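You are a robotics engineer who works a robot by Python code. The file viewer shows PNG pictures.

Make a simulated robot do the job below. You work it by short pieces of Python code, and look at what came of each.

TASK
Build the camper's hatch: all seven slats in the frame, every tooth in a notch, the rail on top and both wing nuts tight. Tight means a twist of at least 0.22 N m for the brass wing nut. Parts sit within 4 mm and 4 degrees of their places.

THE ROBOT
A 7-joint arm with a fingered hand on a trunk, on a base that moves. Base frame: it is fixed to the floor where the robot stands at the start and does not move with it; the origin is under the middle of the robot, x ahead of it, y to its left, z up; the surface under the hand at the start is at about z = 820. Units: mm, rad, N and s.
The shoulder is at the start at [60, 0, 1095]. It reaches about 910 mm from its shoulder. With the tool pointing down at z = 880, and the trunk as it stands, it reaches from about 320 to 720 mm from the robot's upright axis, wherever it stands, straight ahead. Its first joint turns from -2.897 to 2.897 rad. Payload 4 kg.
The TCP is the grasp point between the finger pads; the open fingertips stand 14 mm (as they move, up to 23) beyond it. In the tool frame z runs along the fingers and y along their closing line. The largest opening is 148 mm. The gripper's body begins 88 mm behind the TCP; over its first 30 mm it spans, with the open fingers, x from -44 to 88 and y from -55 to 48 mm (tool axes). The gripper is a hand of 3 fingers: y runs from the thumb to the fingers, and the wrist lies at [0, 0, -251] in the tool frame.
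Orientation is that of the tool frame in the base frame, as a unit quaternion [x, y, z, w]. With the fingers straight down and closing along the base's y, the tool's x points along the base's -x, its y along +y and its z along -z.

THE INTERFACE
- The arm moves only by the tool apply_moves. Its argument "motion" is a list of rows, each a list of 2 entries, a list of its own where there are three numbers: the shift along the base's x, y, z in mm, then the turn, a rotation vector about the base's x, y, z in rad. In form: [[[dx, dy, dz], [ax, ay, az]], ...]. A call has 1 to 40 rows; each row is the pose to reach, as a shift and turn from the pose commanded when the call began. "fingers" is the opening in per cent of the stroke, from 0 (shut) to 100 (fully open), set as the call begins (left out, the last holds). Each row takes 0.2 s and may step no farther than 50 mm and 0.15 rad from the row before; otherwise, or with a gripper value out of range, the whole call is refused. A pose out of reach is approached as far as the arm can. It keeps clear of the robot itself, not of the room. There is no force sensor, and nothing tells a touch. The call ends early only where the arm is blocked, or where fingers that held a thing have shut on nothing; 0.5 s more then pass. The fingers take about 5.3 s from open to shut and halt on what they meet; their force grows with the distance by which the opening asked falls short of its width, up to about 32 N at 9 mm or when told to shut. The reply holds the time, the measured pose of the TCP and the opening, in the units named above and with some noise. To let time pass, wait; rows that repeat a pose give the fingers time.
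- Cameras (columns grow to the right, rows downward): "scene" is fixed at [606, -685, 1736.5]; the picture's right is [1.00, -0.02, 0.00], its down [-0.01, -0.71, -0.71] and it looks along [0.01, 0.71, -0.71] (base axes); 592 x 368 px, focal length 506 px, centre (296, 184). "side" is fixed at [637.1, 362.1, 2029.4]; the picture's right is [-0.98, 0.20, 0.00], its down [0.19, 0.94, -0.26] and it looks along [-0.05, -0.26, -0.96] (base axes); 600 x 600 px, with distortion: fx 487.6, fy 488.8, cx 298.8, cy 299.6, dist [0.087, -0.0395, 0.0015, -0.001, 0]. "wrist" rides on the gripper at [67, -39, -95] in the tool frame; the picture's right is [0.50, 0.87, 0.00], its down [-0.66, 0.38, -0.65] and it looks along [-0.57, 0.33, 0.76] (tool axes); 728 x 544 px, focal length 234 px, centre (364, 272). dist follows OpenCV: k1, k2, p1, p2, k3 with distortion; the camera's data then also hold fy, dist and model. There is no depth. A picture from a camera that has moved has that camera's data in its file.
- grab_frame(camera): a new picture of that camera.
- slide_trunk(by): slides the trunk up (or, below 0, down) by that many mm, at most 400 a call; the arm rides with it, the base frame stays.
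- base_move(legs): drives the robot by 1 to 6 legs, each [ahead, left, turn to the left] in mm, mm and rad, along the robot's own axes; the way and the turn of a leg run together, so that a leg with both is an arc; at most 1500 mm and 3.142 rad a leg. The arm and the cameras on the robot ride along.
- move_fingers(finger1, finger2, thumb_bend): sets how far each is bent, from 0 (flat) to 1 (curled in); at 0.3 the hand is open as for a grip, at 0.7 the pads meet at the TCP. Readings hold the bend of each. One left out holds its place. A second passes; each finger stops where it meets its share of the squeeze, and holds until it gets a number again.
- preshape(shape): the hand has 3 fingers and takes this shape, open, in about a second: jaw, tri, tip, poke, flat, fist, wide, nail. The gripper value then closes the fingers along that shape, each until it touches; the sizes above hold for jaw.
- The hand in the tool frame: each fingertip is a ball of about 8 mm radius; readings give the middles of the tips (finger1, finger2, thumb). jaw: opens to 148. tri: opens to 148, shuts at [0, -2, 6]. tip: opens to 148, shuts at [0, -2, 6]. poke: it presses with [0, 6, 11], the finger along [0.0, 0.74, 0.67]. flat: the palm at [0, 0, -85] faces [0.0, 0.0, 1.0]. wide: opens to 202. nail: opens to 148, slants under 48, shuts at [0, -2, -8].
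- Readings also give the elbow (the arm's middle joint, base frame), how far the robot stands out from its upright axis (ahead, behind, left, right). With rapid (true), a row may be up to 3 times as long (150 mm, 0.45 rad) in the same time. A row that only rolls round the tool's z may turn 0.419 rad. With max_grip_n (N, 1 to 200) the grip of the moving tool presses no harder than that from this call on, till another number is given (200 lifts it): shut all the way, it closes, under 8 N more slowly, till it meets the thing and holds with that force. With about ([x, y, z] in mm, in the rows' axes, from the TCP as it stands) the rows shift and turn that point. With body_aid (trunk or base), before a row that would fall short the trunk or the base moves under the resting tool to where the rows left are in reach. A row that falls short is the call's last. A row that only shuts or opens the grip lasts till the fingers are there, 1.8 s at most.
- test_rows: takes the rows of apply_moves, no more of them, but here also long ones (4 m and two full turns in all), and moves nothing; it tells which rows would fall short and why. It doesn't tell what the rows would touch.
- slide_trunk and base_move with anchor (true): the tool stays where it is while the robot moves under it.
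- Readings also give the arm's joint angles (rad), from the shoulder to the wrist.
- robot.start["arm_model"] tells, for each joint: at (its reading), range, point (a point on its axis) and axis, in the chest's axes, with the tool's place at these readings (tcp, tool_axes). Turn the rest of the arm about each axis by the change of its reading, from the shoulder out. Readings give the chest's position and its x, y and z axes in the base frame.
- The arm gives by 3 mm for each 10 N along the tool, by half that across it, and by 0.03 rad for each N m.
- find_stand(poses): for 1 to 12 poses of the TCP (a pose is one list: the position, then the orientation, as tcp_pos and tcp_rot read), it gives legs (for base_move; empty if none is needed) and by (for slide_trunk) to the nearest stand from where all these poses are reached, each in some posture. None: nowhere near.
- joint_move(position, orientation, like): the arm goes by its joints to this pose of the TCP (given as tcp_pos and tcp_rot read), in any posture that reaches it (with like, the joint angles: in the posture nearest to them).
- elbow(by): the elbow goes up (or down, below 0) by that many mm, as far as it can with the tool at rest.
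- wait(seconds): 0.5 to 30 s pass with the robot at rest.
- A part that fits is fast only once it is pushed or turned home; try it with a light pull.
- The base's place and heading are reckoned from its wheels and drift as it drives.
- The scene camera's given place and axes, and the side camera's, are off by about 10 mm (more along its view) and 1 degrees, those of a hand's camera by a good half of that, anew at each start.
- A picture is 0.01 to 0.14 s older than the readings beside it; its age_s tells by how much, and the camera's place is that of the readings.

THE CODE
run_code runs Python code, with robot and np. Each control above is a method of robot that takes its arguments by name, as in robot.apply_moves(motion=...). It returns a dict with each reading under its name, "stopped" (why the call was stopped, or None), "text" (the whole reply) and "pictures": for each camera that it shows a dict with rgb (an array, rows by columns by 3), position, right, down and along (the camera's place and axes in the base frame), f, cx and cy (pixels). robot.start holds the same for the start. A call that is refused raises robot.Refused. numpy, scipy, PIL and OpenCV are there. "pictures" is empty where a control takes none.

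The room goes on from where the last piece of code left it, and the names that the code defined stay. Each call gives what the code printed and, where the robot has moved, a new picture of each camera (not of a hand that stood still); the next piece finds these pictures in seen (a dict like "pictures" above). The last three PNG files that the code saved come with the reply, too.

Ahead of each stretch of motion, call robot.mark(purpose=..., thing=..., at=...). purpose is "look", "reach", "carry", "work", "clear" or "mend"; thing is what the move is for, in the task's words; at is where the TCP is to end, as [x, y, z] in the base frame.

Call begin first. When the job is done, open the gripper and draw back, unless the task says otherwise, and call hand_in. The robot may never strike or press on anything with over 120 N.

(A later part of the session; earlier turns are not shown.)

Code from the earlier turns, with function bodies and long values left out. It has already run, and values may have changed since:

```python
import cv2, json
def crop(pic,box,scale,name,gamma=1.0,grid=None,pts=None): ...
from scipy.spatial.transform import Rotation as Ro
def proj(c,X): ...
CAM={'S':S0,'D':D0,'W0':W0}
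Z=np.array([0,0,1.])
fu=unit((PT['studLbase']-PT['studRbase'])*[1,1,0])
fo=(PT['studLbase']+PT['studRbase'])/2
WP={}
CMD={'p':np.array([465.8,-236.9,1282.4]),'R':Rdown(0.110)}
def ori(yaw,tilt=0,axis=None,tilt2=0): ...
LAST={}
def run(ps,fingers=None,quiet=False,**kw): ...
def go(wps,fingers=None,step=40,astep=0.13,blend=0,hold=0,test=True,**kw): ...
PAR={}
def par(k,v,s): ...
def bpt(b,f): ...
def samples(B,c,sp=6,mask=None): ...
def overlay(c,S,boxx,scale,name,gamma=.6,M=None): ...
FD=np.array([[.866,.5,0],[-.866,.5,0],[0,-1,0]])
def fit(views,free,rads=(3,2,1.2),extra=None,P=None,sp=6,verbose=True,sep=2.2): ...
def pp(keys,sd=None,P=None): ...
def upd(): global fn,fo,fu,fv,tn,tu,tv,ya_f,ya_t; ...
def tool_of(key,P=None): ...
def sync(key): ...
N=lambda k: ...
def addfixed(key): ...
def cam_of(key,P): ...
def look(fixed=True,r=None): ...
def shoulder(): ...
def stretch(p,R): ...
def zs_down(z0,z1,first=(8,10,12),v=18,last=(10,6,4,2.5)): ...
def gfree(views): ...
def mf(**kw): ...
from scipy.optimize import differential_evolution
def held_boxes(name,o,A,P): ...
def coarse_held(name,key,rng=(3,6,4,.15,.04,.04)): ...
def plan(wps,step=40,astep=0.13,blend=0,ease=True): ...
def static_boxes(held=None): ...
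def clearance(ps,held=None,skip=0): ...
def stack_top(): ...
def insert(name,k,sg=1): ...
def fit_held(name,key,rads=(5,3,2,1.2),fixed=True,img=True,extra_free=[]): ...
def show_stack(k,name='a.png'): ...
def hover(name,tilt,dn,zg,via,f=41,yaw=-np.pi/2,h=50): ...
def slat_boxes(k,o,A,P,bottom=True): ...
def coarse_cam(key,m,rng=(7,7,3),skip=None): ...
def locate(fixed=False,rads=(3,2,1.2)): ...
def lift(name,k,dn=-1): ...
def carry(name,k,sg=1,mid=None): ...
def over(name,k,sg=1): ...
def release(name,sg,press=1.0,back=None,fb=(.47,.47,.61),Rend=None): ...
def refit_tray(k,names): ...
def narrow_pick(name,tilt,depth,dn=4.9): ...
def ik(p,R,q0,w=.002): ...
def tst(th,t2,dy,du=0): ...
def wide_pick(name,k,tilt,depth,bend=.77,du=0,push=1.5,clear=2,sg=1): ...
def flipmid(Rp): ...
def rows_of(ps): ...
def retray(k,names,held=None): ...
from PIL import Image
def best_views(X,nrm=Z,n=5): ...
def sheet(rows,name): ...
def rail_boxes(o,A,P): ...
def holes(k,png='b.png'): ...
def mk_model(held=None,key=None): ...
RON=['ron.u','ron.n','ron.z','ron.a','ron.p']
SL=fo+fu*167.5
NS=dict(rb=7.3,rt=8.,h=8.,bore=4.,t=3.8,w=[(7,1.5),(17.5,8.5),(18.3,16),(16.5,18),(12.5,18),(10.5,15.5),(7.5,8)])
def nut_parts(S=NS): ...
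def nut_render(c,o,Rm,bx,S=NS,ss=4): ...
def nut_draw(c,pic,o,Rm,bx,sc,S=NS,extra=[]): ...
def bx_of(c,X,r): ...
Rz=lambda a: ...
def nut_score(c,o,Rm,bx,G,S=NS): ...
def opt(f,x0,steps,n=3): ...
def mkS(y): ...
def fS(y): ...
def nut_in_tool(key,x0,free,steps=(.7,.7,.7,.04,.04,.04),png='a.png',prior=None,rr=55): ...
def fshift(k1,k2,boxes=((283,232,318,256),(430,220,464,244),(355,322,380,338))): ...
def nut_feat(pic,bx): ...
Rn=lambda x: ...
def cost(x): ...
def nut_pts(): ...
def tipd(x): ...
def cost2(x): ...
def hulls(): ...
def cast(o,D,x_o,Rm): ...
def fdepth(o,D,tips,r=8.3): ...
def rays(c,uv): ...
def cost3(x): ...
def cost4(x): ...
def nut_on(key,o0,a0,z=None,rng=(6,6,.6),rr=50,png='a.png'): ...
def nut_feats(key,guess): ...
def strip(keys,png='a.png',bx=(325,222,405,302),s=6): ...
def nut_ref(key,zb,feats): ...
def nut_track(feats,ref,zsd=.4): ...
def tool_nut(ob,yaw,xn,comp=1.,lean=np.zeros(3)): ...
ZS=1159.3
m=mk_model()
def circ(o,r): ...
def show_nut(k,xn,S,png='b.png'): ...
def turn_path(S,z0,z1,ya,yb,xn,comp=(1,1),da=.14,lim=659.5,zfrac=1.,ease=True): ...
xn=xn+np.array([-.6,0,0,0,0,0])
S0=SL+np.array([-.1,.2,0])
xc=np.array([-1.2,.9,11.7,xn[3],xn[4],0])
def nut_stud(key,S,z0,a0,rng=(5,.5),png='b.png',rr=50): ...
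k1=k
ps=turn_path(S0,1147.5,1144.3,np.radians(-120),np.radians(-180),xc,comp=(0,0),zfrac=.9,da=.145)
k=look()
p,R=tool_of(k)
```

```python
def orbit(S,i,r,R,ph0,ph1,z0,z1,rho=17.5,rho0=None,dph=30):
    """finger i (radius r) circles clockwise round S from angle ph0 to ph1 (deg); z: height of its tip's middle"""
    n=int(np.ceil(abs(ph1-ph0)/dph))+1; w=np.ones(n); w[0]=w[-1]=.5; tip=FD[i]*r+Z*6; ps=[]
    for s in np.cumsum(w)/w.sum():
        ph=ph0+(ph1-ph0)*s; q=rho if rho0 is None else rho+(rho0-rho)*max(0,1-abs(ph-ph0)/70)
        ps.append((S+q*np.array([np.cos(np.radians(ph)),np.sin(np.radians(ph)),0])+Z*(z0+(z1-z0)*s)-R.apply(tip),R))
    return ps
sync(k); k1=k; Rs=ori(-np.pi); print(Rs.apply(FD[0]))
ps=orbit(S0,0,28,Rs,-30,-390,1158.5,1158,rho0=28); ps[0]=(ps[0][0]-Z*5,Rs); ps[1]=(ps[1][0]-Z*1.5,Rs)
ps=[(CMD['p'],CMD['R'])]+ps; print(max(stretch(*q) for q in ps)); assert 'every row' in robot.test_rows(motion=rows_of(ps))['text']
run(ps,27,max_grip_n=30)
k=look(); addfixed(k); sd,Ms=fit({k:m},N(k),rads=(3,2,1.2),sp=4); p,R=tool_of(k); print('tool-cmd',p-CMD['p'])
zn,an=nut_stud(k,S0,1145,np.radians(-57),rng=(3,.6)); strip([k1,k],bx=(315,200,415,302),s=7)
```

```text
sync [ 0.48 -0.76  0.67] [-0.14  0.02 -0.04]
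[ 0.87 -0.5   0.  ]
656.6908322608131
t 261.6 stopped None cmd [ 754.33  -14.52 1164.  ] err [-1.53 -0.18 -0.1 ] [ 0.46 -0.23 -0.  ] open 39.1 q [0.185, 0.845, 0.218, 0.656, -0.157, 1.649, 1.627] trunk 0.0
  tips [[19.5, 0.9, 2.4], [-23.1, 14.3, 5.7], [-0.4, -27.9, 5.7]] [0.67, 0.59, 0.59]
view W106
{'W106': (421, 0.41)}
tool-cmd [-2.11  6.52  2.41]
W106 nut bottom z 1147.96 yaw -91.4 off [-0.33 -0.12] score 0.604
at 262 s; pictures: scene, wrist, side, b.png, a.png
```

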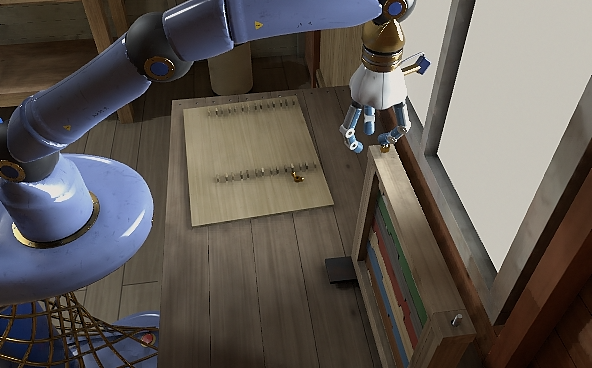

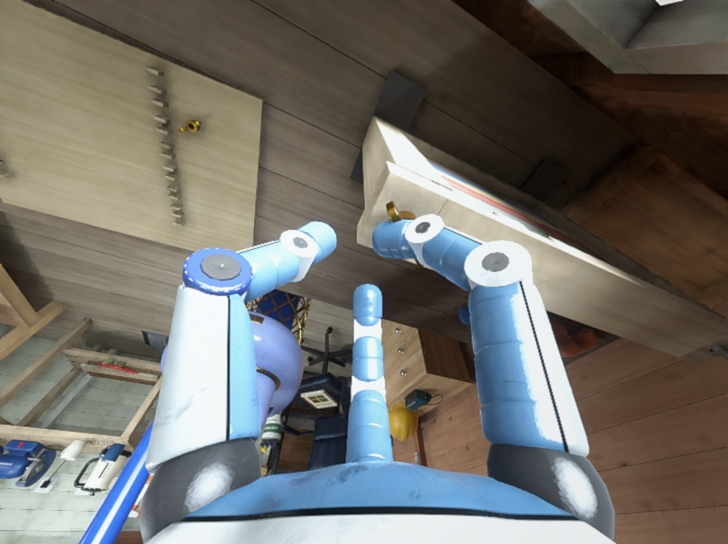

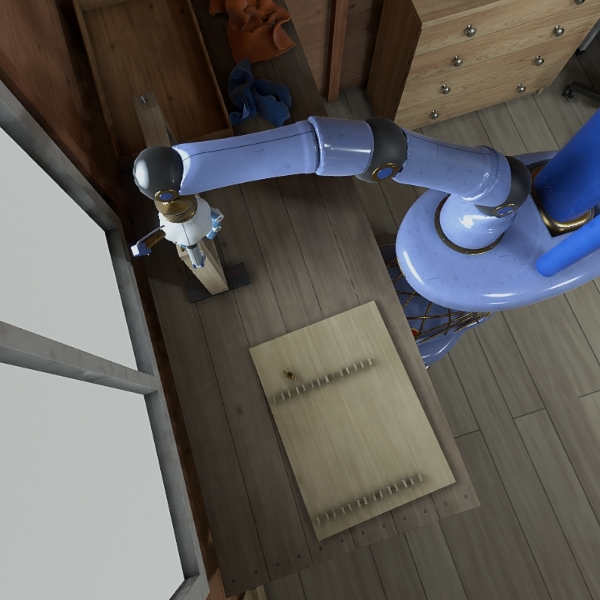

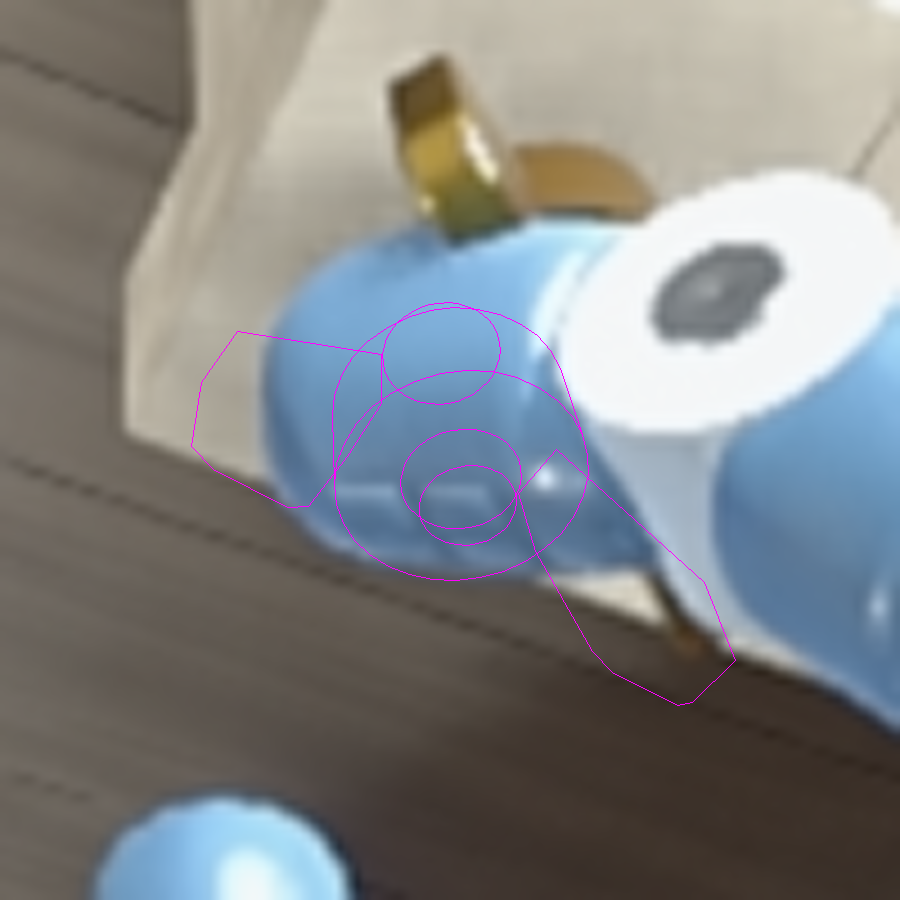

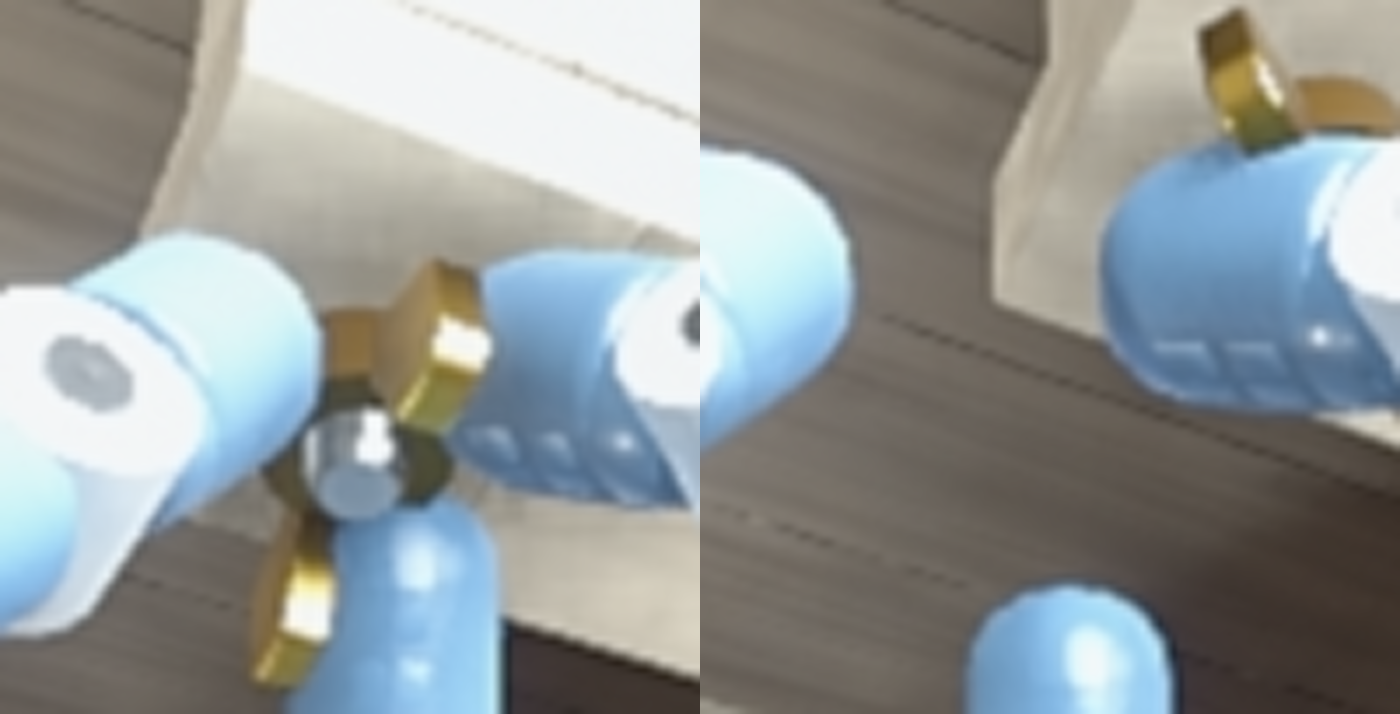

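```python
par('mv.u',0,10); par('mv.n',0,10); par('mv.a',0,.05); par('mv.t',0,.05); MV=['mv.u','mv.n','mv.a','mv.t']
def mvT(P):
    piv=fo+fn*80*np.sign(P['mv.t'])+Z*826.3; Rt=Ro.from_rotvec(fu*P['mv.t']).as_matrix(); Ra=Rz(P['mv.a'])
    return (lambda X: (((X-piv)@Rt.T+piv)-fo)@Ra.T+fo+fu*P['mv.u']+fn*P['mv.n']),Ra@Rt
_mk1=mk_model
def mk_model(held=None,key=None):
    m0=_mk1(held,key)
    def m(P):
        f,Rm=mvT(P); return [b if b['name']=='tray' else dict(b,o=f(b['o']),A=b['A']@Rm.T) for b in m0(P)]
    return m
m=mk_model()
def coarse_mv(keys,rng=(10,15,.06,.07)):
    P0=dict(PAR)
    for a in MV: P0[a]=0
    B=[b for b in m(P0) if b['name']!='tray']; D=[]
    for key in keys:
        c=cam_of(key,PAR); img=cv2.GaussianBlur(np.log(CAM[key]['f32']+12),(0,0),1.0); S=samples(B,c,4)
        D.append((c,np.array([bpt(B[j],f) for j,f in zip(S['j'],S['f'])]),S['n'],cv2.Sobel(img,cv2.CV_32F,1,0),cv2.Sobel(img,cv2.CV_32F,0,1)))
    def cost(x):
        f,_=mvT(dict(zip(MV,x))); s=0
        for c,X,n,gx,gy in D:
            uv=proj(c,f(X)).astype(np.float32)[None]; a=cv2.remap(gx,uv[...,0],uv[...,1],1)[0]; b=cv2.remap(gy,uv[...,0],uv[...,1],1)[0]
            s-=np.mean(np.sqrt(np.linalg.norm(a*n[:,:1]+b*n[:,1:],axis=1)))
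        return s
    r=differential_evolution(cost,[(PAR[a]-v,PAR[a]+v) for a,v in zip(MV,rng)],seed=0,popsize=25,maxiter=60,tol=1e-4,polish=False)
    for a,v in zip(MV,r.x): PAR[a]=v
    pp(MV)
coarse_mv(['S'+k,'D'+k])
sd,Ms=fit({'S'+k:m,'D'+k:m},MV,rads=(2,1.2),sp=4); pp(MV,sd)
for a in N(k): PAR[a]=0
coarse_cam(k,m,(6,6,3)); sd,Ms=fit({k:m,'S'+k:m,'D'+k:m},MV+N(k),rads=(3,2,1.2),sp=4); pp(MV,sd)
overlay(CAM[k],samples(m(PAR),cam_of(k,PAR),4,CAM[k]['mask']),(150,0,700,460),2,'a.png',M=Ms[k]['m'])
p,R=tool_of(k); f_,Rm=mvT(PAR); St=f_(S0+Z*ZS); print('tool-cmd',p-CMD['p'],'stud moved',St-S0-Z*ZS); tip=p+R@np.array(LAST['r']['fingertips'][0]); print('tip-studtop',tip-St,'tip target - stud rest',CMD['p']+Rs.apply(FD[0]*28+Z*6)-S0-Z*ZS)
crop(WP[k]['S'],(335,95,425,175),11,'b.png',gamma=.8)
```

```text
mv.u=0.62  mv.n=0.47  mv.a=0.10  mv.t=2.15
{'SW106': (960, 0.25), 'DW106': (604, 0.19)}
mv.u=0.06±0.15  mv.n=0.48±0.24  mv.a=0.06±0.05  mv.t=2.17±0.06
coarse cam 4.52 -> 4.9 [ 1.05 -0.18 -0.19]
{'W106': (645, 0.41), 'SW106': (959, 0.25), 'DW106': (604, 0.2)}
mv.u=0.18±0.14  mv.n=0.44±0.19  mv.a=0.12±0.03  mv.t=2.19±0.04
tool-cmd [-1.61  6.07  1.1 ] stud moved [12.72  1.77  2.81]
tip-studtop [-3.91  8.71  0.64] tip target - stud rest [15.16 -8.75 -1.3 ]
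at 262 s; pictures: a.png, b.png
```

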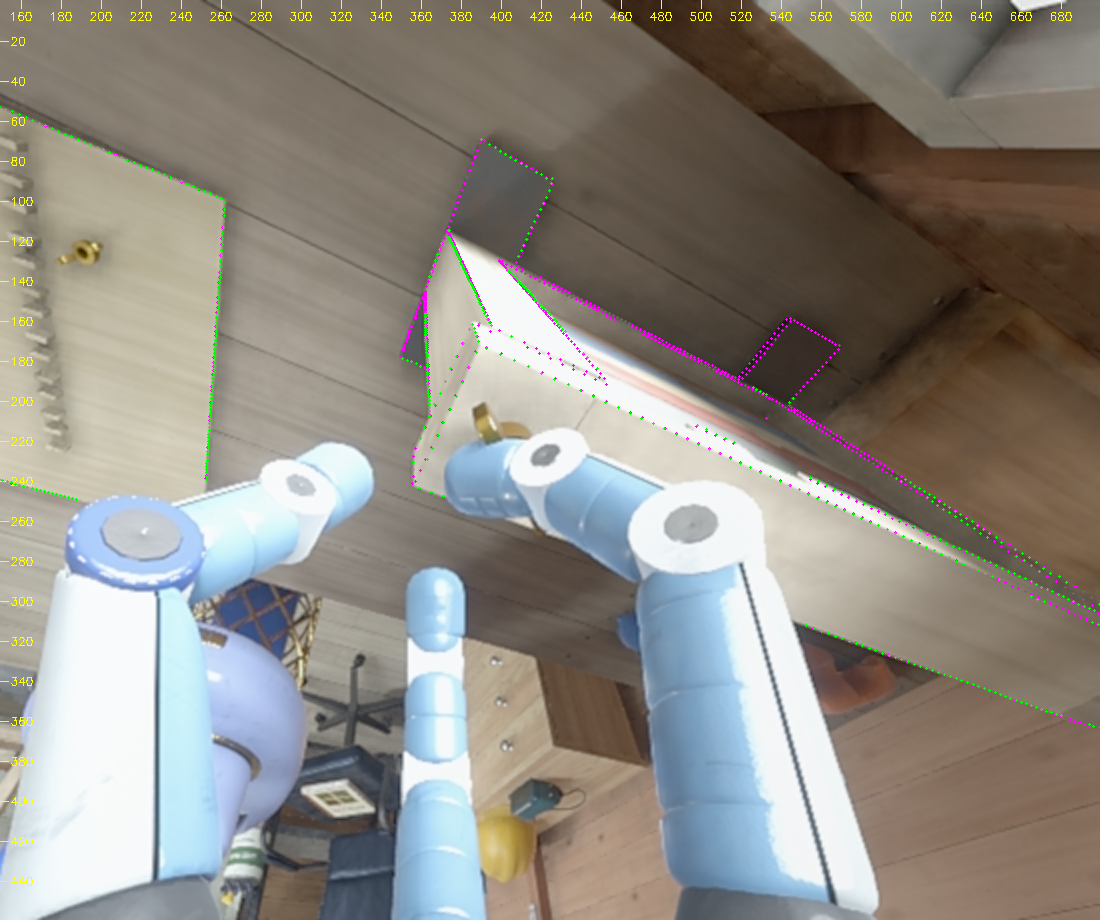

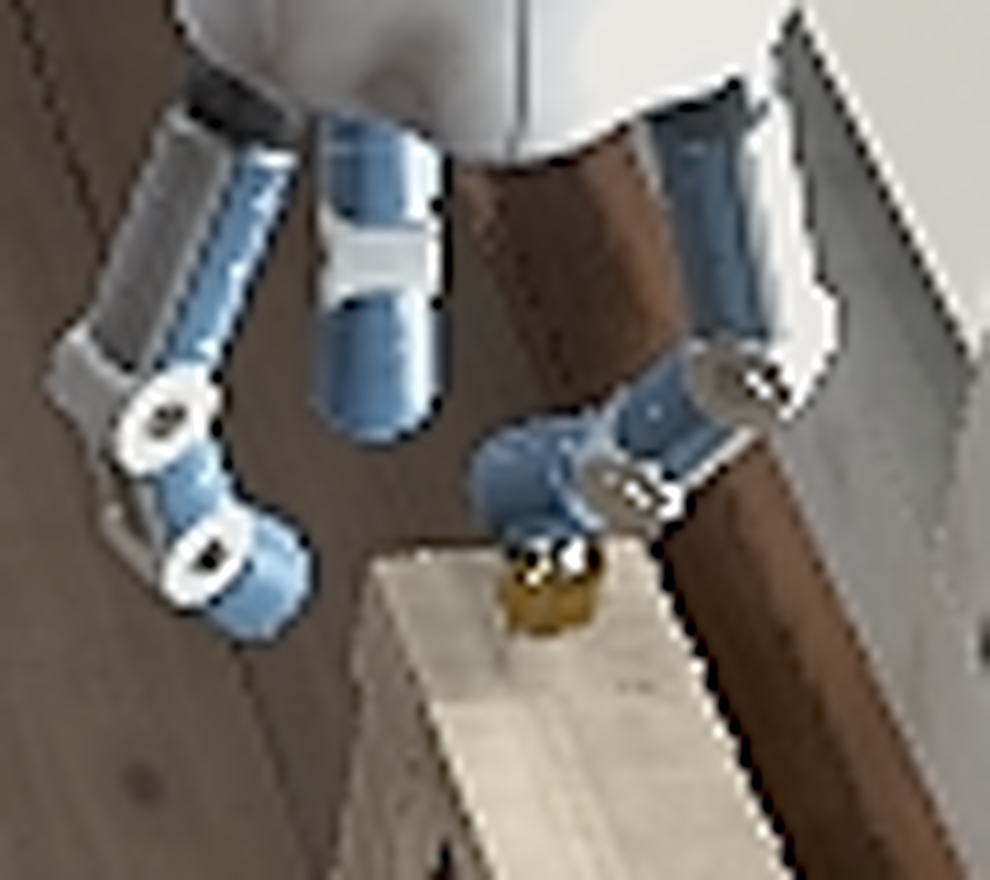

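```python
khook=k; tipo=Rs.apply(FD[0]*28+Z*6)
tg=lambda x,y,z=1158: S0+np.array([x,y,z])-tipo
robot.mark(purpose="mend",thing="frame",at=[float(x) for x in tg(-7,16)])
go([(tg(3,-1),Rs,3),(tg(-4,7),Rs,2.5),(tg(-7,16),Rs,4)],blend=1)
k=look(); addfixed(k); PAR['mv.t']=0.0001; coarse_mv(['S'+k,'D'+k],(4,5,.02,.04))
sd,Ms=fit({k:m,'S'+k:m,'D'+k:m},MV+N(k),rads=(3,2,1.2),sp=4); pp(MV,sd)
p,R=tool_of(k); print('tool-cmd',p-CMD['p']); f_,Rm=mvT(PAR); S1=f_(S0+Z*ZS)*[1,1,0]; print(S1-S0)
zn,an=nut_stud(k,S1,1145,np.radians(55),rng=(4,.7)); crop(WP[k]['S'],(335,95,425,175),11,'a.png',gamma=.8)
```

```text
t 264.9 stopped None cmd [ 732.17   10.23 1164.  ] err [-0.97 -3.23  1.2 ] [ 0.11 -0.34 -0.46] open 42.2 q [0.169, 0.716, 0.222, 0.89, -0.145, 1.543, 1.686] trunk 0.0
  tips [[28.0, 23.0, 7.5], [-23.1, 14.3, 5.7], [-0.4, -27.9, 5.7]] [0.54, 0.59, 0.59]
view W107
mv.u=-0.55  mv.n=0.31  mv.a=-0.18  mv.t=-0.01
{'W107': (590, 0.46), 'SW107': (950, 0.24), 'DW107': (580, 0.21)}
mv.u=-0.39±0.16  mv.n=0.74±0.17  mv.a=-0.12±0.03  mv.t=-0.06±0.04
tool-cmd [-1.91  1.37  2.36]
[ 0.74 -0.3   0.  ]
W107 nut bottom z 1147.58 yaw 57.0 off [ 0.13 -0.16] score 0.726
at 265 s; pictures: scene, wrist, side, b.png, a.png
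```

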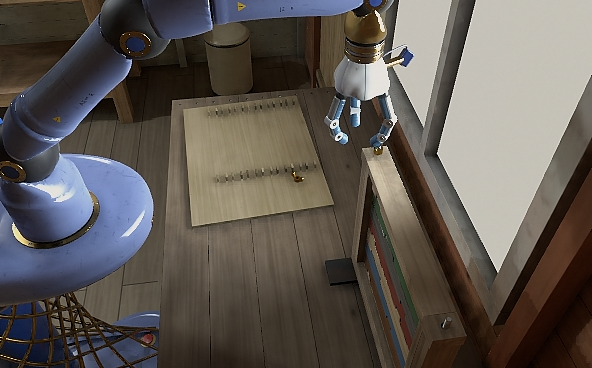

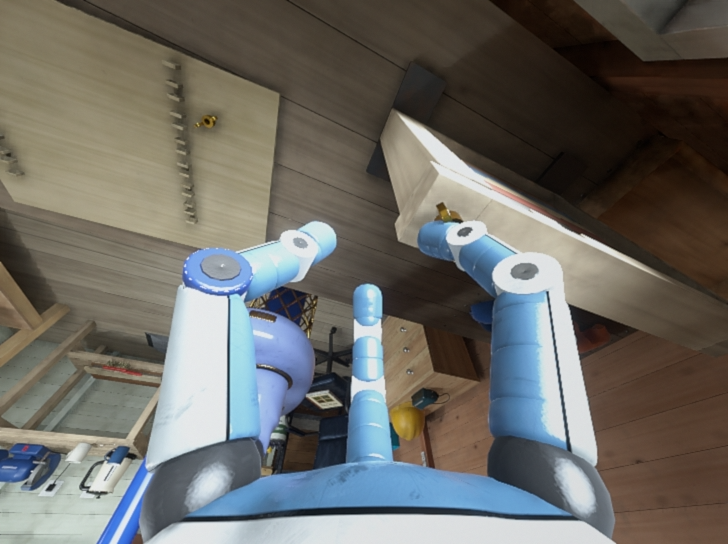

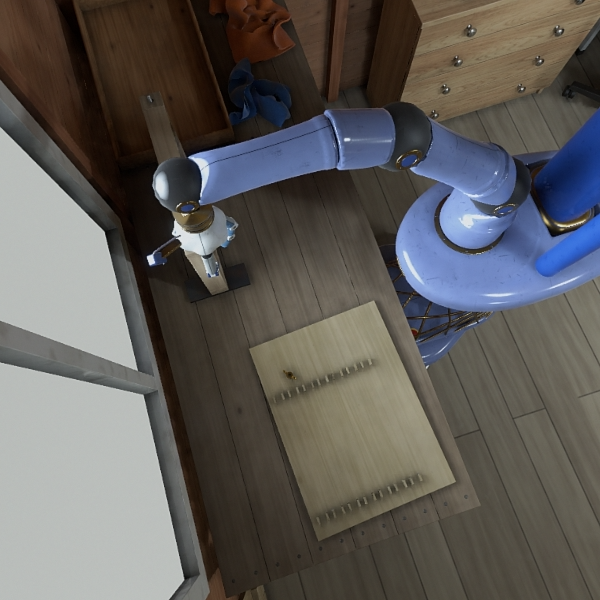

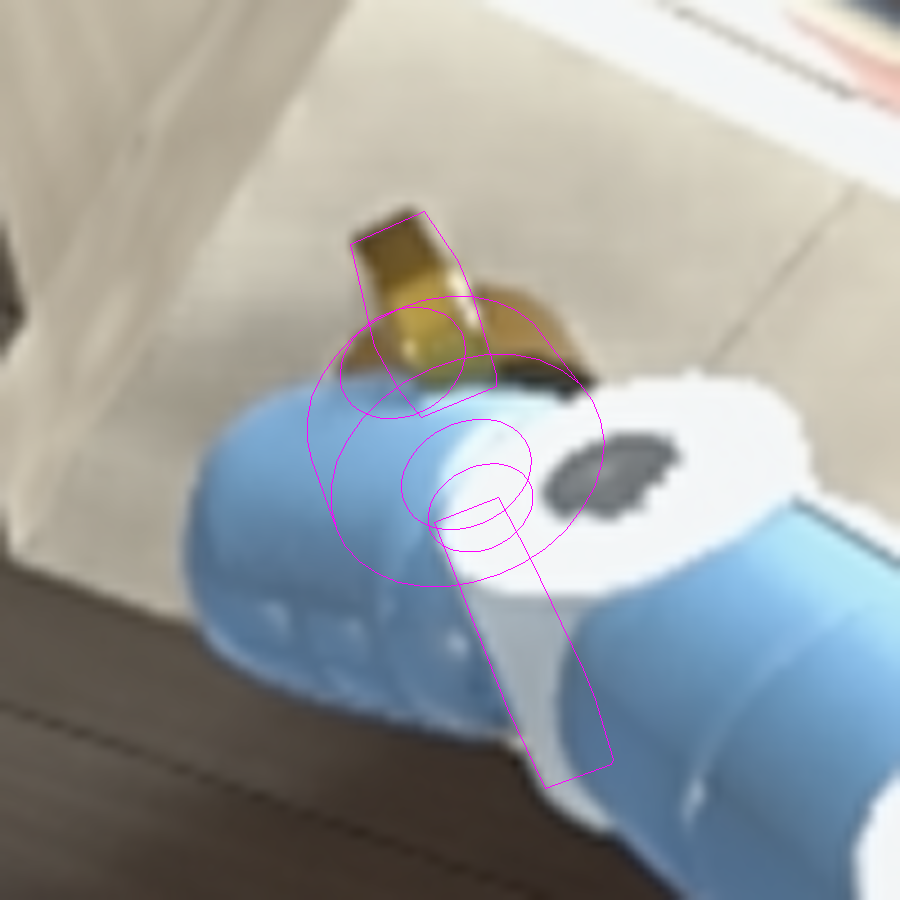

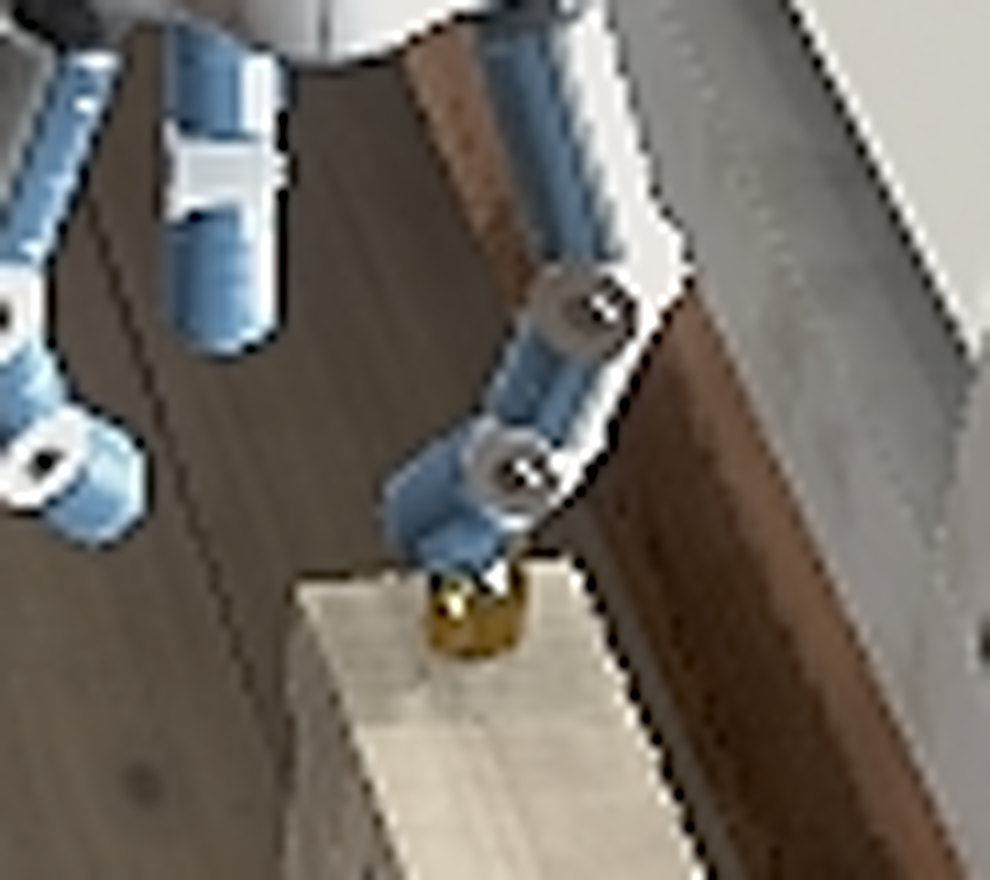

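```python
dL=S1-shoulder(); dL[2]=0; dL/=np.linalg.norm(dL); axL=np.cross(dL,Z)
Rl=lambda yaw,t,ax=None: Ro.from_rotvec((axL if ax is None else ax)*np.radians(t))*ori(np.radians(yaw))
robot.mark(purpose="mend",thing="wing nut",at=[float(x) for x in S1+Z*1180])
pe=S1+Z*1180-dL*.5; print(stretch(pe,Rl(-180,1.5)))
go([(tg(-4.5,10,1161.5),Rs,4),(tg(-5,10,1175),Rs,7),(pe,Rl(-180,1.5),14)],blend=.7)
k=look(); addfixed(k); PAR['mv.t']=0; MV3=MV[:3]
sd,Ms=fit({k:m,'S'+k:m,'D'+k:m},MV3+N(k)+RON,rads=(3,2,1.2),sp=4); pp(MV3+RON,sd)
p,R=tool_of(k); print('tool-cmd',p-CMD['p']); f_,Rm=mvT(PAR); S1=f_(S0+Z*ZS)*[1,1,0]; print(S1-S0)
zn,an=nut_stud(k,S1,1146,np.radians(55),rng=(4,.7)); crop(WP[k]['S'],(355,125,405,170),18,'a.png',gamma=.8)
```

```text
658.0386209647502
t 267.0 stopped None cmd [ 763.66  -20.06 1180.  ] err [ 0.54 -5.44 -2.4 ] [ 0.37  0.24 -0.34] open 40.2 q [0.176, 0.904, 0.202, 0.496, -0.155, 1.728, 1.604] trunk 0.0
  tips [[24.5, 14.3, 6.2], [-23.1, 14.3, 5.7], [-0.4, -27.9, 5.7]] [0.59, 0.59, 0.59]
view W108
{'W108': (688, 0.41), 'SW108': (912, 0.25), 'DW108': (602, 0.22)}
mv.u=-0.48±0.21  mv.n=0.44±0.13  mv.a=-0.09±0.04  ron.u=1.32±0.19  ron.n=-0.81±0.15  ron.z=1119.10±0.26  ron.a=-0.03±0.06  ron.p=-0.07±0.08
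tool-cmd [ 0.39  2.32 -2.53]
[ 0.78 -0.39  0.  ]
W108 nut bottom z 1143.92 yaw 59.6 off [ 0.56 -0.99] score 1.557
at 267 s; pictures: scene, wrist, side, b.png, a.png
```

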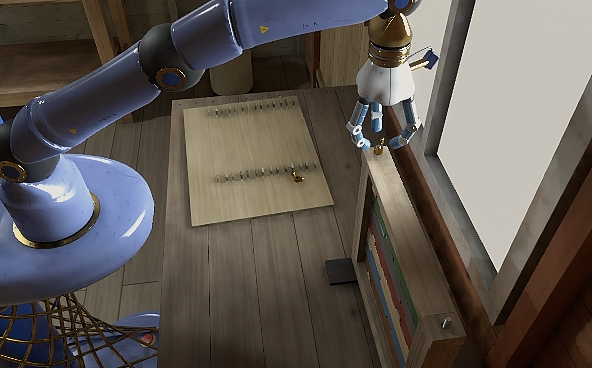

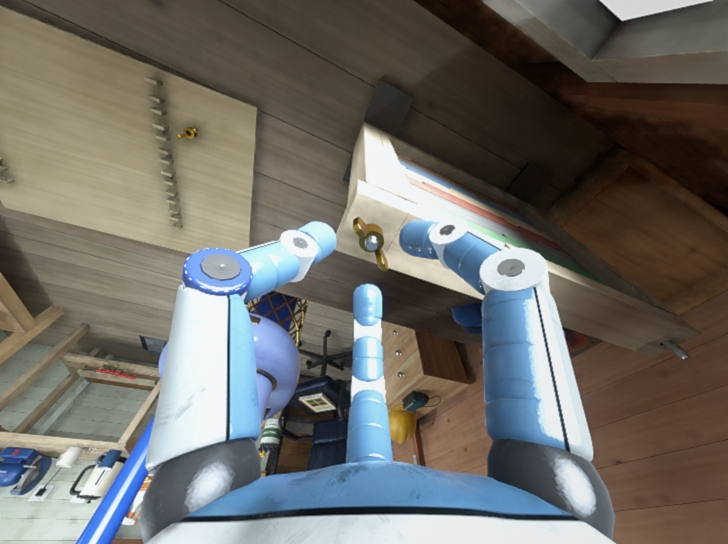

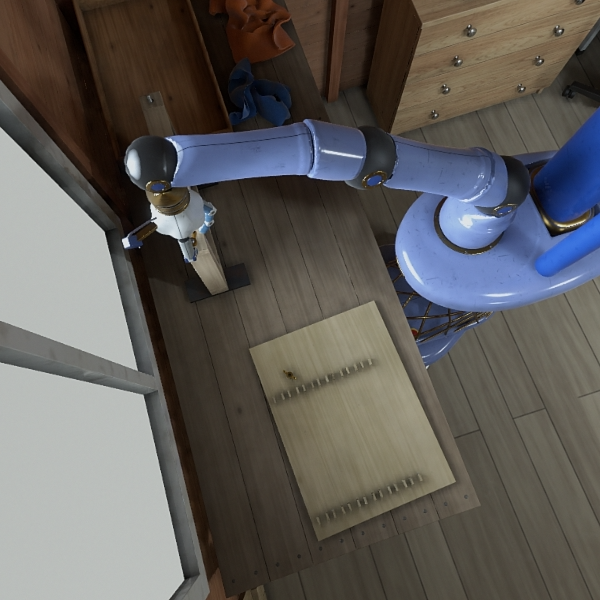

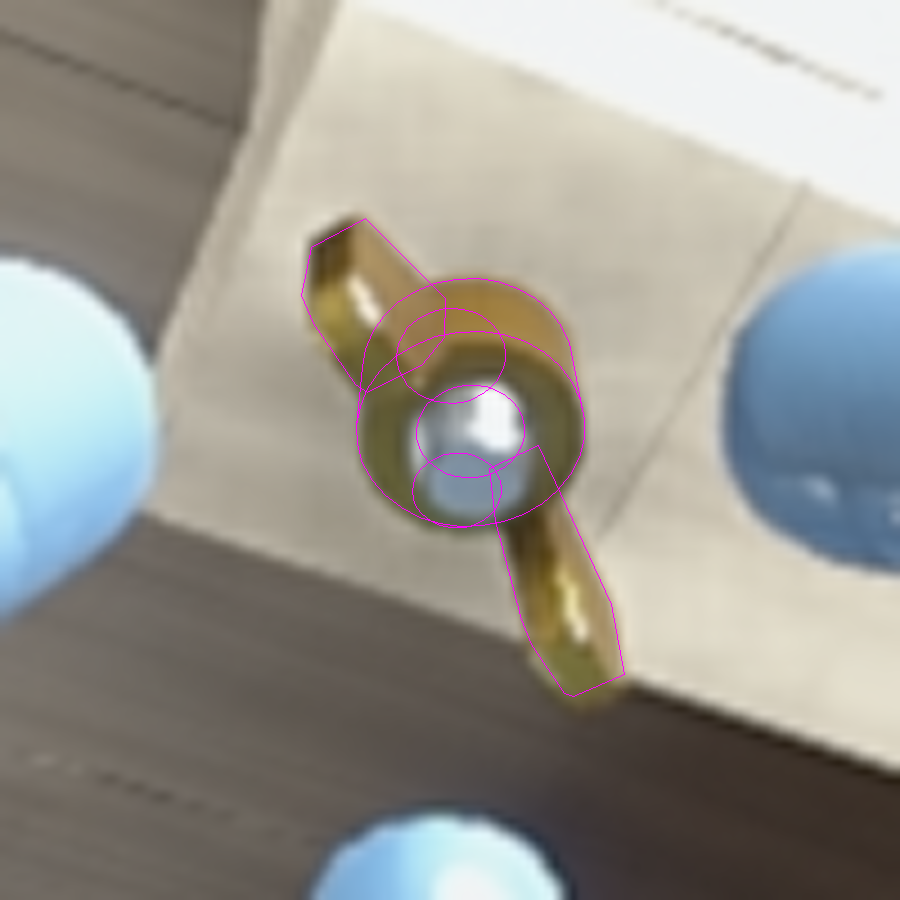

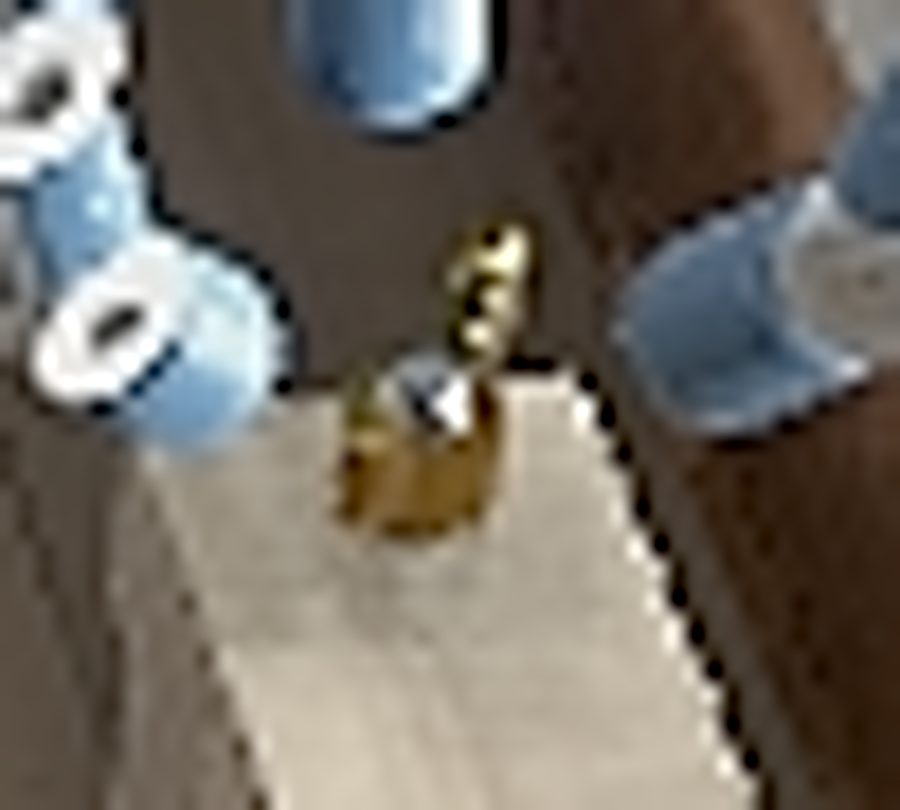

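```python
def protr(key,S,z0,a0,png=None,rz=2.5,ra=.25):
    """edge fit of stud top, hub top rim and wing outlines, with a common sideways offset"""
    c=cam_of(key,PAR); f=WP[key]['f32']; img=cv2.GaussianBlur(np.log(np.minimum(f,190)+25),(0,0),.5)
    gx,gy=cv2.Sobel(img,cv2.CV_32F,1,0),cv2.Sobel(img,cv2.CV_32F,0,1); bx=bx_of(c,S+Z*(z0+9),45); G=nut_feat(WP[key],bx)
    def ring(o,r):
        uv=proj(c,circ(o,r)); t=np.roll(uv,-1,0)-uv; t=t[:-1]; uv=((uv[:-1]+uv[1:])/2).astype(np.float32)[None]; t/=np.linalg.norm(t,axis=1)[:,None]
        a=cv2.remap(gx,uv[...,0],uv[...,1],cv2.INTER_CUBIC)[0]; b=cv2.remap(gy,uv[...,0],uv[...,1],cv2.INTER_CUBIC)[0]
        return np.mean(np.sqrt(np.minimum(np.linalg.norm(-a*t[:,1:]+b*t[:,:1],axis=1),3)))
    def cs(x): return -ring(S+np.r_[x[:2],ZS],x[2])
    r1=differential_evolution(cs,[(-1.8,1.8),(-1.8,1.8),(2.7,3.3)],seed=0,popsize=15,maxiter=30,tol=1e-5,polish=False); S2=S+np.r_[r1.x[:2],0]
    e=np.cross(Z,c['position']-S2); e/=np.linalg.norm(e); NSb=dict(NS,bore=.01,rb=8.,w=[(7,1.8),(18.4,8.4),(18.8,16.5),(17.3,18),(12.1,18),(10.6,16.5),(7.5,8)])
    def cn(x):
        o=S2+e*x[2]+Z*x[0]; s=nut_score(c,o,Rz(x[1]),bx,G,NSb); return -s[0]/s[1]-.5*ring(o+Z*8,8)
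    r=differential_evolution(cn,[(z0-rz,z0+rz),(a0-ra,a0+ra),(-.8,.8)],seed=0,popsize=14,maxiter=35,tol=1e-4,polish=False); x=r.x
    print(key,'stud off',r1.x,'nut bottom',round(x[0],2),'yaw',np.degrees(x[1]).round(1),'side',round(x[2],2),'score',round(-r.fun,2))
    im=nut_draw(c,WP[key],S2+e*x[2]+Z*x[0],Rz(x[1]),bx,7,NSb,extra=[circ(S2+Z*ZS,r1.x[2])])
    if png: Image.fromarray(im).save(png)
    return x[0],x[1],im
o=[protr('W104',S0,1146,np.radians(-113)),protr('W105',S0,1146,np.radians(-172)),protr('W108',S1,1145,np.radians(60))]
sheet([[a[2][:,70:-70] for a in o]],'a.png')
```

```text
W104 stud off [ 0.97 -0.4   3.  ] nut bottom 1146.23 yaw -112.9 side -0.16 score 1.82
W105 stud off [ 1.06 -0.79  2.91] nut bottom 1145.99 yaw -172.6 side 0.26 score 1.77
W108 stud off [ 1.23 -0.84  2.94] nut bottom 1145.82 yaw 58.9 side 0.14 score 2.35
at 267 s; pictures: a.png
```

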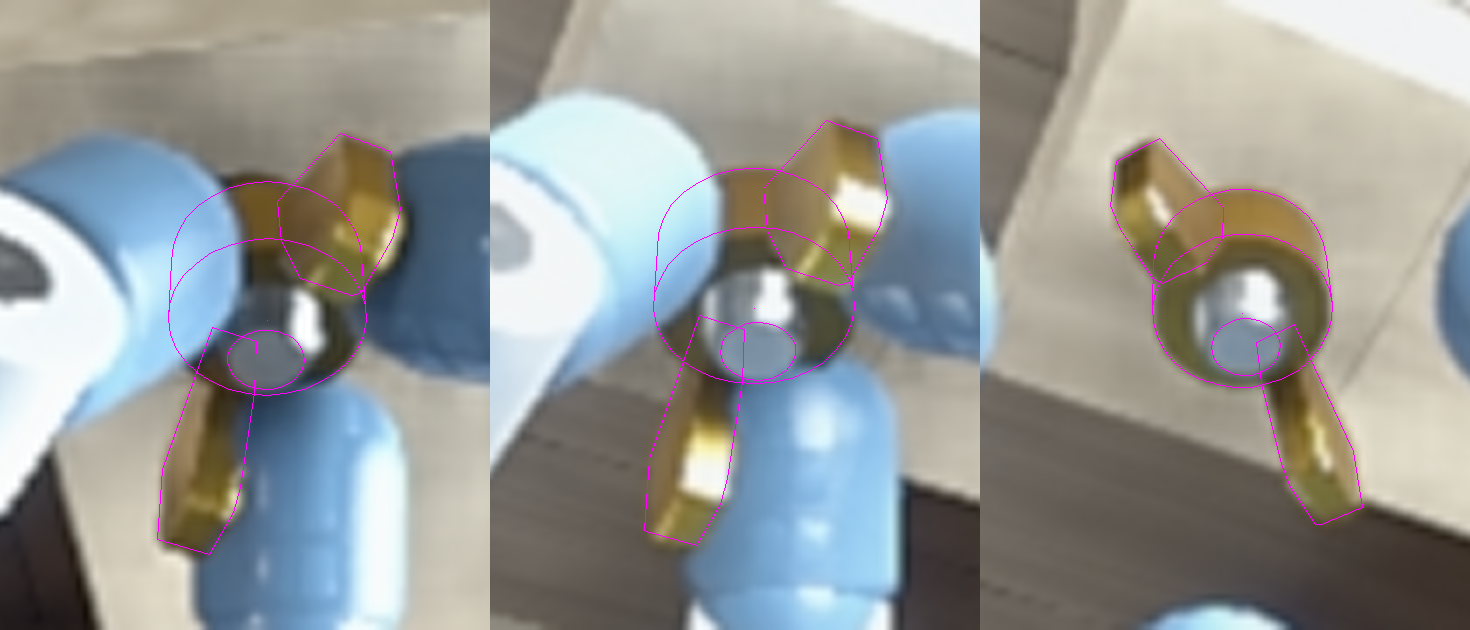

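```python
RF=18.8; FF=(2*RF-16)/1.48
COMB={'ff':(0,np.array([0,.5,0])*RF),'t1':(60,np.array([.433,-.25,0])*RF),'t2':(-60,np.array([-.433,-.25,0])*RF)}
ST={}
def cpose(psi,z,comb=None):
    """the middle between the two driving tips on the stud's axis at height z"""
    R=Rl(psi,ST['lean'],ST['ax']); return ST['S']+Z*z-R.apply(COMB[comb or ST['comb']][1]+Z*6),R
def eased(a,b,d):
    n=int(np.ceil(abs(b-a)/d))+1; w=np.ones(n); w[0]=w[-1]=.5; return a+(b-a)*np.cumsum(w)/w.sum(),np.cumsum(w)/w.sum()
def regrip_rows(a,zn,d,combs=('ff','t1','t2'),pmax=None):
    pmax=ST['pmax'] if pmax is None else pmax
    psi,comb=max((pmax-(pmax-(a+55+COMB[c][0]))%180,c) for c in combs); zu=zn+28.5
    p0=CMD['p']; pu=cpose(psi,zu,comb)[0]; ps=[]
    if pu[2]-p0[2]>5: ps=[(p0+Z*(pu[2]-p0[2])*s,CMD['R']) for s in (.45,.9)]
    p1=np.r_[p0[:2],pu[2]]
    ps+=[(p1+(pu-p1)*s,Rl(y,ST['lean'],ST['ax'])) for y,s in zip(*eased(ST['psi'],psi,d))]
    ps+=[cpose(psi,zn+h,comb) for h in (26,19,13)]
    return ps,psi,comb
def drive_rows(psi0,psi1,zn,d,comb):
    return [cpose(y,zn+12+(y-psi0)/360*1.25,comb) for y in eased(psi0,psi1,d)[0]]
def try_run(mk,**kw):
    for d in ST.get('rates',[(23,18),(8.4,8.4)]):
        ps=mk(*d)
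        if len(ps)>40: chunks=[ps[:len(ps)//2],ps[len(ps)//2:]]
        else: chunks=[ps]
        print('rate',d,'rows',len(ps),'stretch',round(max(stretch(*q) for q in ps),1))
        try:
            for ch in chunks:
                t=robot.test_rows(motion=rows_of(ch))['text']; assert 'every row' in t,t
                run(ch,**kw)
            return
        except robot.Refused as e: print('refused:',e)
    raise RuntimeError('refused')
def nut_check(a,zn,ra=.6,png='b.png'):
    global k
    k=look(); addfixed(k); sd,Ms=fit({k:m,'S'+k:m,'D'+k:m},MV+N(k),rads=(3,2,1.2),sp=4,verbose=False); pp(MV)
    p,R=tool_of(k); print('tool-cmd',p-CMD['p'],np.degrees((Ro.from_matrix(R)*CMD['R'].inv()).as_rotvec()))
    z,a2,_=protr(k,ST['S'],zn,np.radians(a),png,ra=ra); a2=np.degrees(a2); print('  lag',round(a2-a,1)); return a2,z
ST.update(S=S1+np.array([.7,-.5,0]),ax=axL,lean=2.6,psi=-180,pmax=66,pmin=-238,comb='ff',rates=[(23,18)])
an=58.9; zn=1145.8; sync(k)
robot.mark(purpose="work",thing="wing nut",at=[float(x) for x in ST['S']+Z*1160])
def mk(d1,d2):
    ps,psi,comb=regrip_rows(an,zn,d1); ST['new']=(psi-24.4-40,comb); print(psi,comb); return ps+drive_rows(psi,psi-24.4-40,zn,d2,comb)
try_run(mk,fingers=FF); ST['psi'],ST['comb']=ST['new']
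an,zn=nut_check(an-40,zn)
```

```text
sync [ 0.39  2.32 -2.53] [ 0.4   0.43 -0.12]
53.900000000000006 t2
rate (23, 18) rows 20 stretch 651.2
refused: row 1 steps farther than a row can; nothing moved
Traceback (most recent call last):
  File "code134", line 43, in <module>
    try_run(mk,fingers=FF); ST['psi'],ST['comb']=ST['new']
    ~~~~~~~^^^^^^^^^^^^^^^
  File "code134", line 32, in try_run
    raise RuntimeError('refused')
RuntimeError: refused
at 267 s; pictures: scene, wrist, side
```

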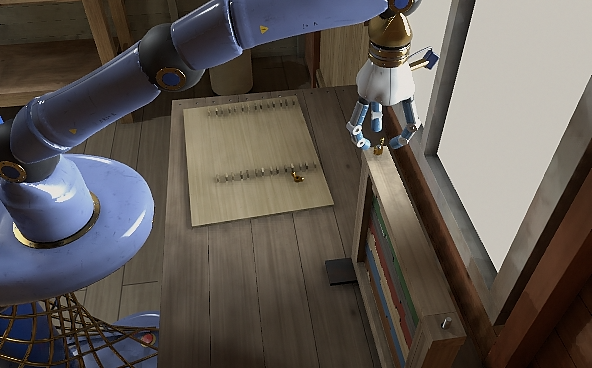

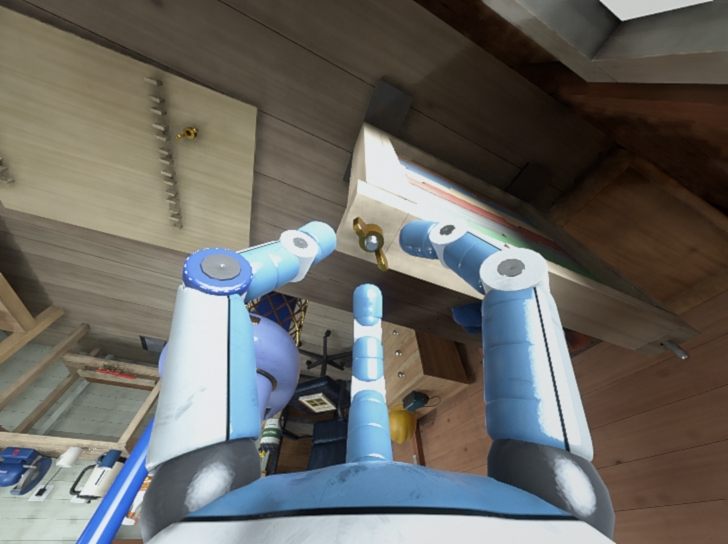

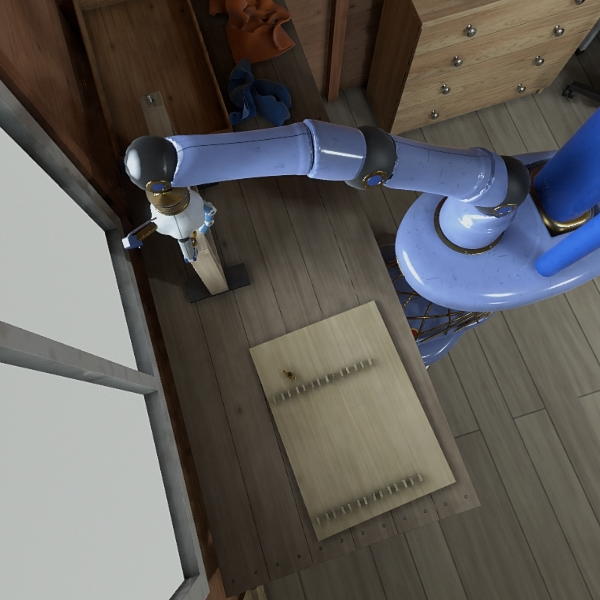

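```python
def regrip_rows(a,zn,d,combs=('ff','t1','t2'),pmax=None):
    pmax=ST['pmax'] if pmax is None else pmax
    psi,comb=max((pmax-(pmax-(a+55+COMB[c][0]))%180,c) for c in combs); zu=zn+28.5
    p0=CMD['p']; pu=cpose(psi,zu,comb)[0]; ps=[]; R0=Rl(ST['psi'],ST['lean'],ST['ax'])
    if pu[2]-p0[2]>5: ps=[(p0+Z*(pu[2]-p0[2])*s,R0) for s in (.45,.9)]
    ps+=[(pu,R0)]+[(pu,Rl(y,ST['lean'],ST['ax'])) for y in eased(ST['psi'],psi,d)[0]]
    ps+=[cpose(psi,zn+h,comb) for h in (26,19,13)]
    return ps,psi,comb
ST['lean']=2.0; ST['rates']=[(23,17),(23,8.4),(8.4,8.4)]
try_run(mk,fingers=FF); ST['psi'],ST['comb']=ST['new']
an,zn=nut_check(an-40,zn)
```

```text
53.900000000000006 t2
rate (23, 17) rows 21 stretch 646.9
refused: row 18 steps farther than a row can; nothing moved
53.900000000000006 t2
rate (23, 8.4) rows 25 stretch 646.9
t 272.5 stopped None cmd [ 757.54  -14.55 1163.32] err [ 0.56 -6.05 -1.12] [ 0.23  0.48 -0.29] open 22.2 q [0.335, 0.876, 0.641, 0.691, -0.48, 1.646, -1.22] trunk 0.0
  tips [[15.8, 9.2, 5.5], [-15.3, 9.6, 5.8], [-0.5, -18.5, 5.0]] [0.64, 0.65, 0.64]
view W109
mv.u=-0.63  mv.n=0.70  mv.a=-0.16  mv.t=-0.09
tool-cmd [ 0.92 -0.82  0.57] [0.2  0.5  0.02]
W109 stud off [1.54 1.07 3.03] nut bottom 1146.28 yaw 16.0 side 0.25 score 2.03
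  lag -2.9
at 272 s; pictures: scene, wrist, side, b.png
```

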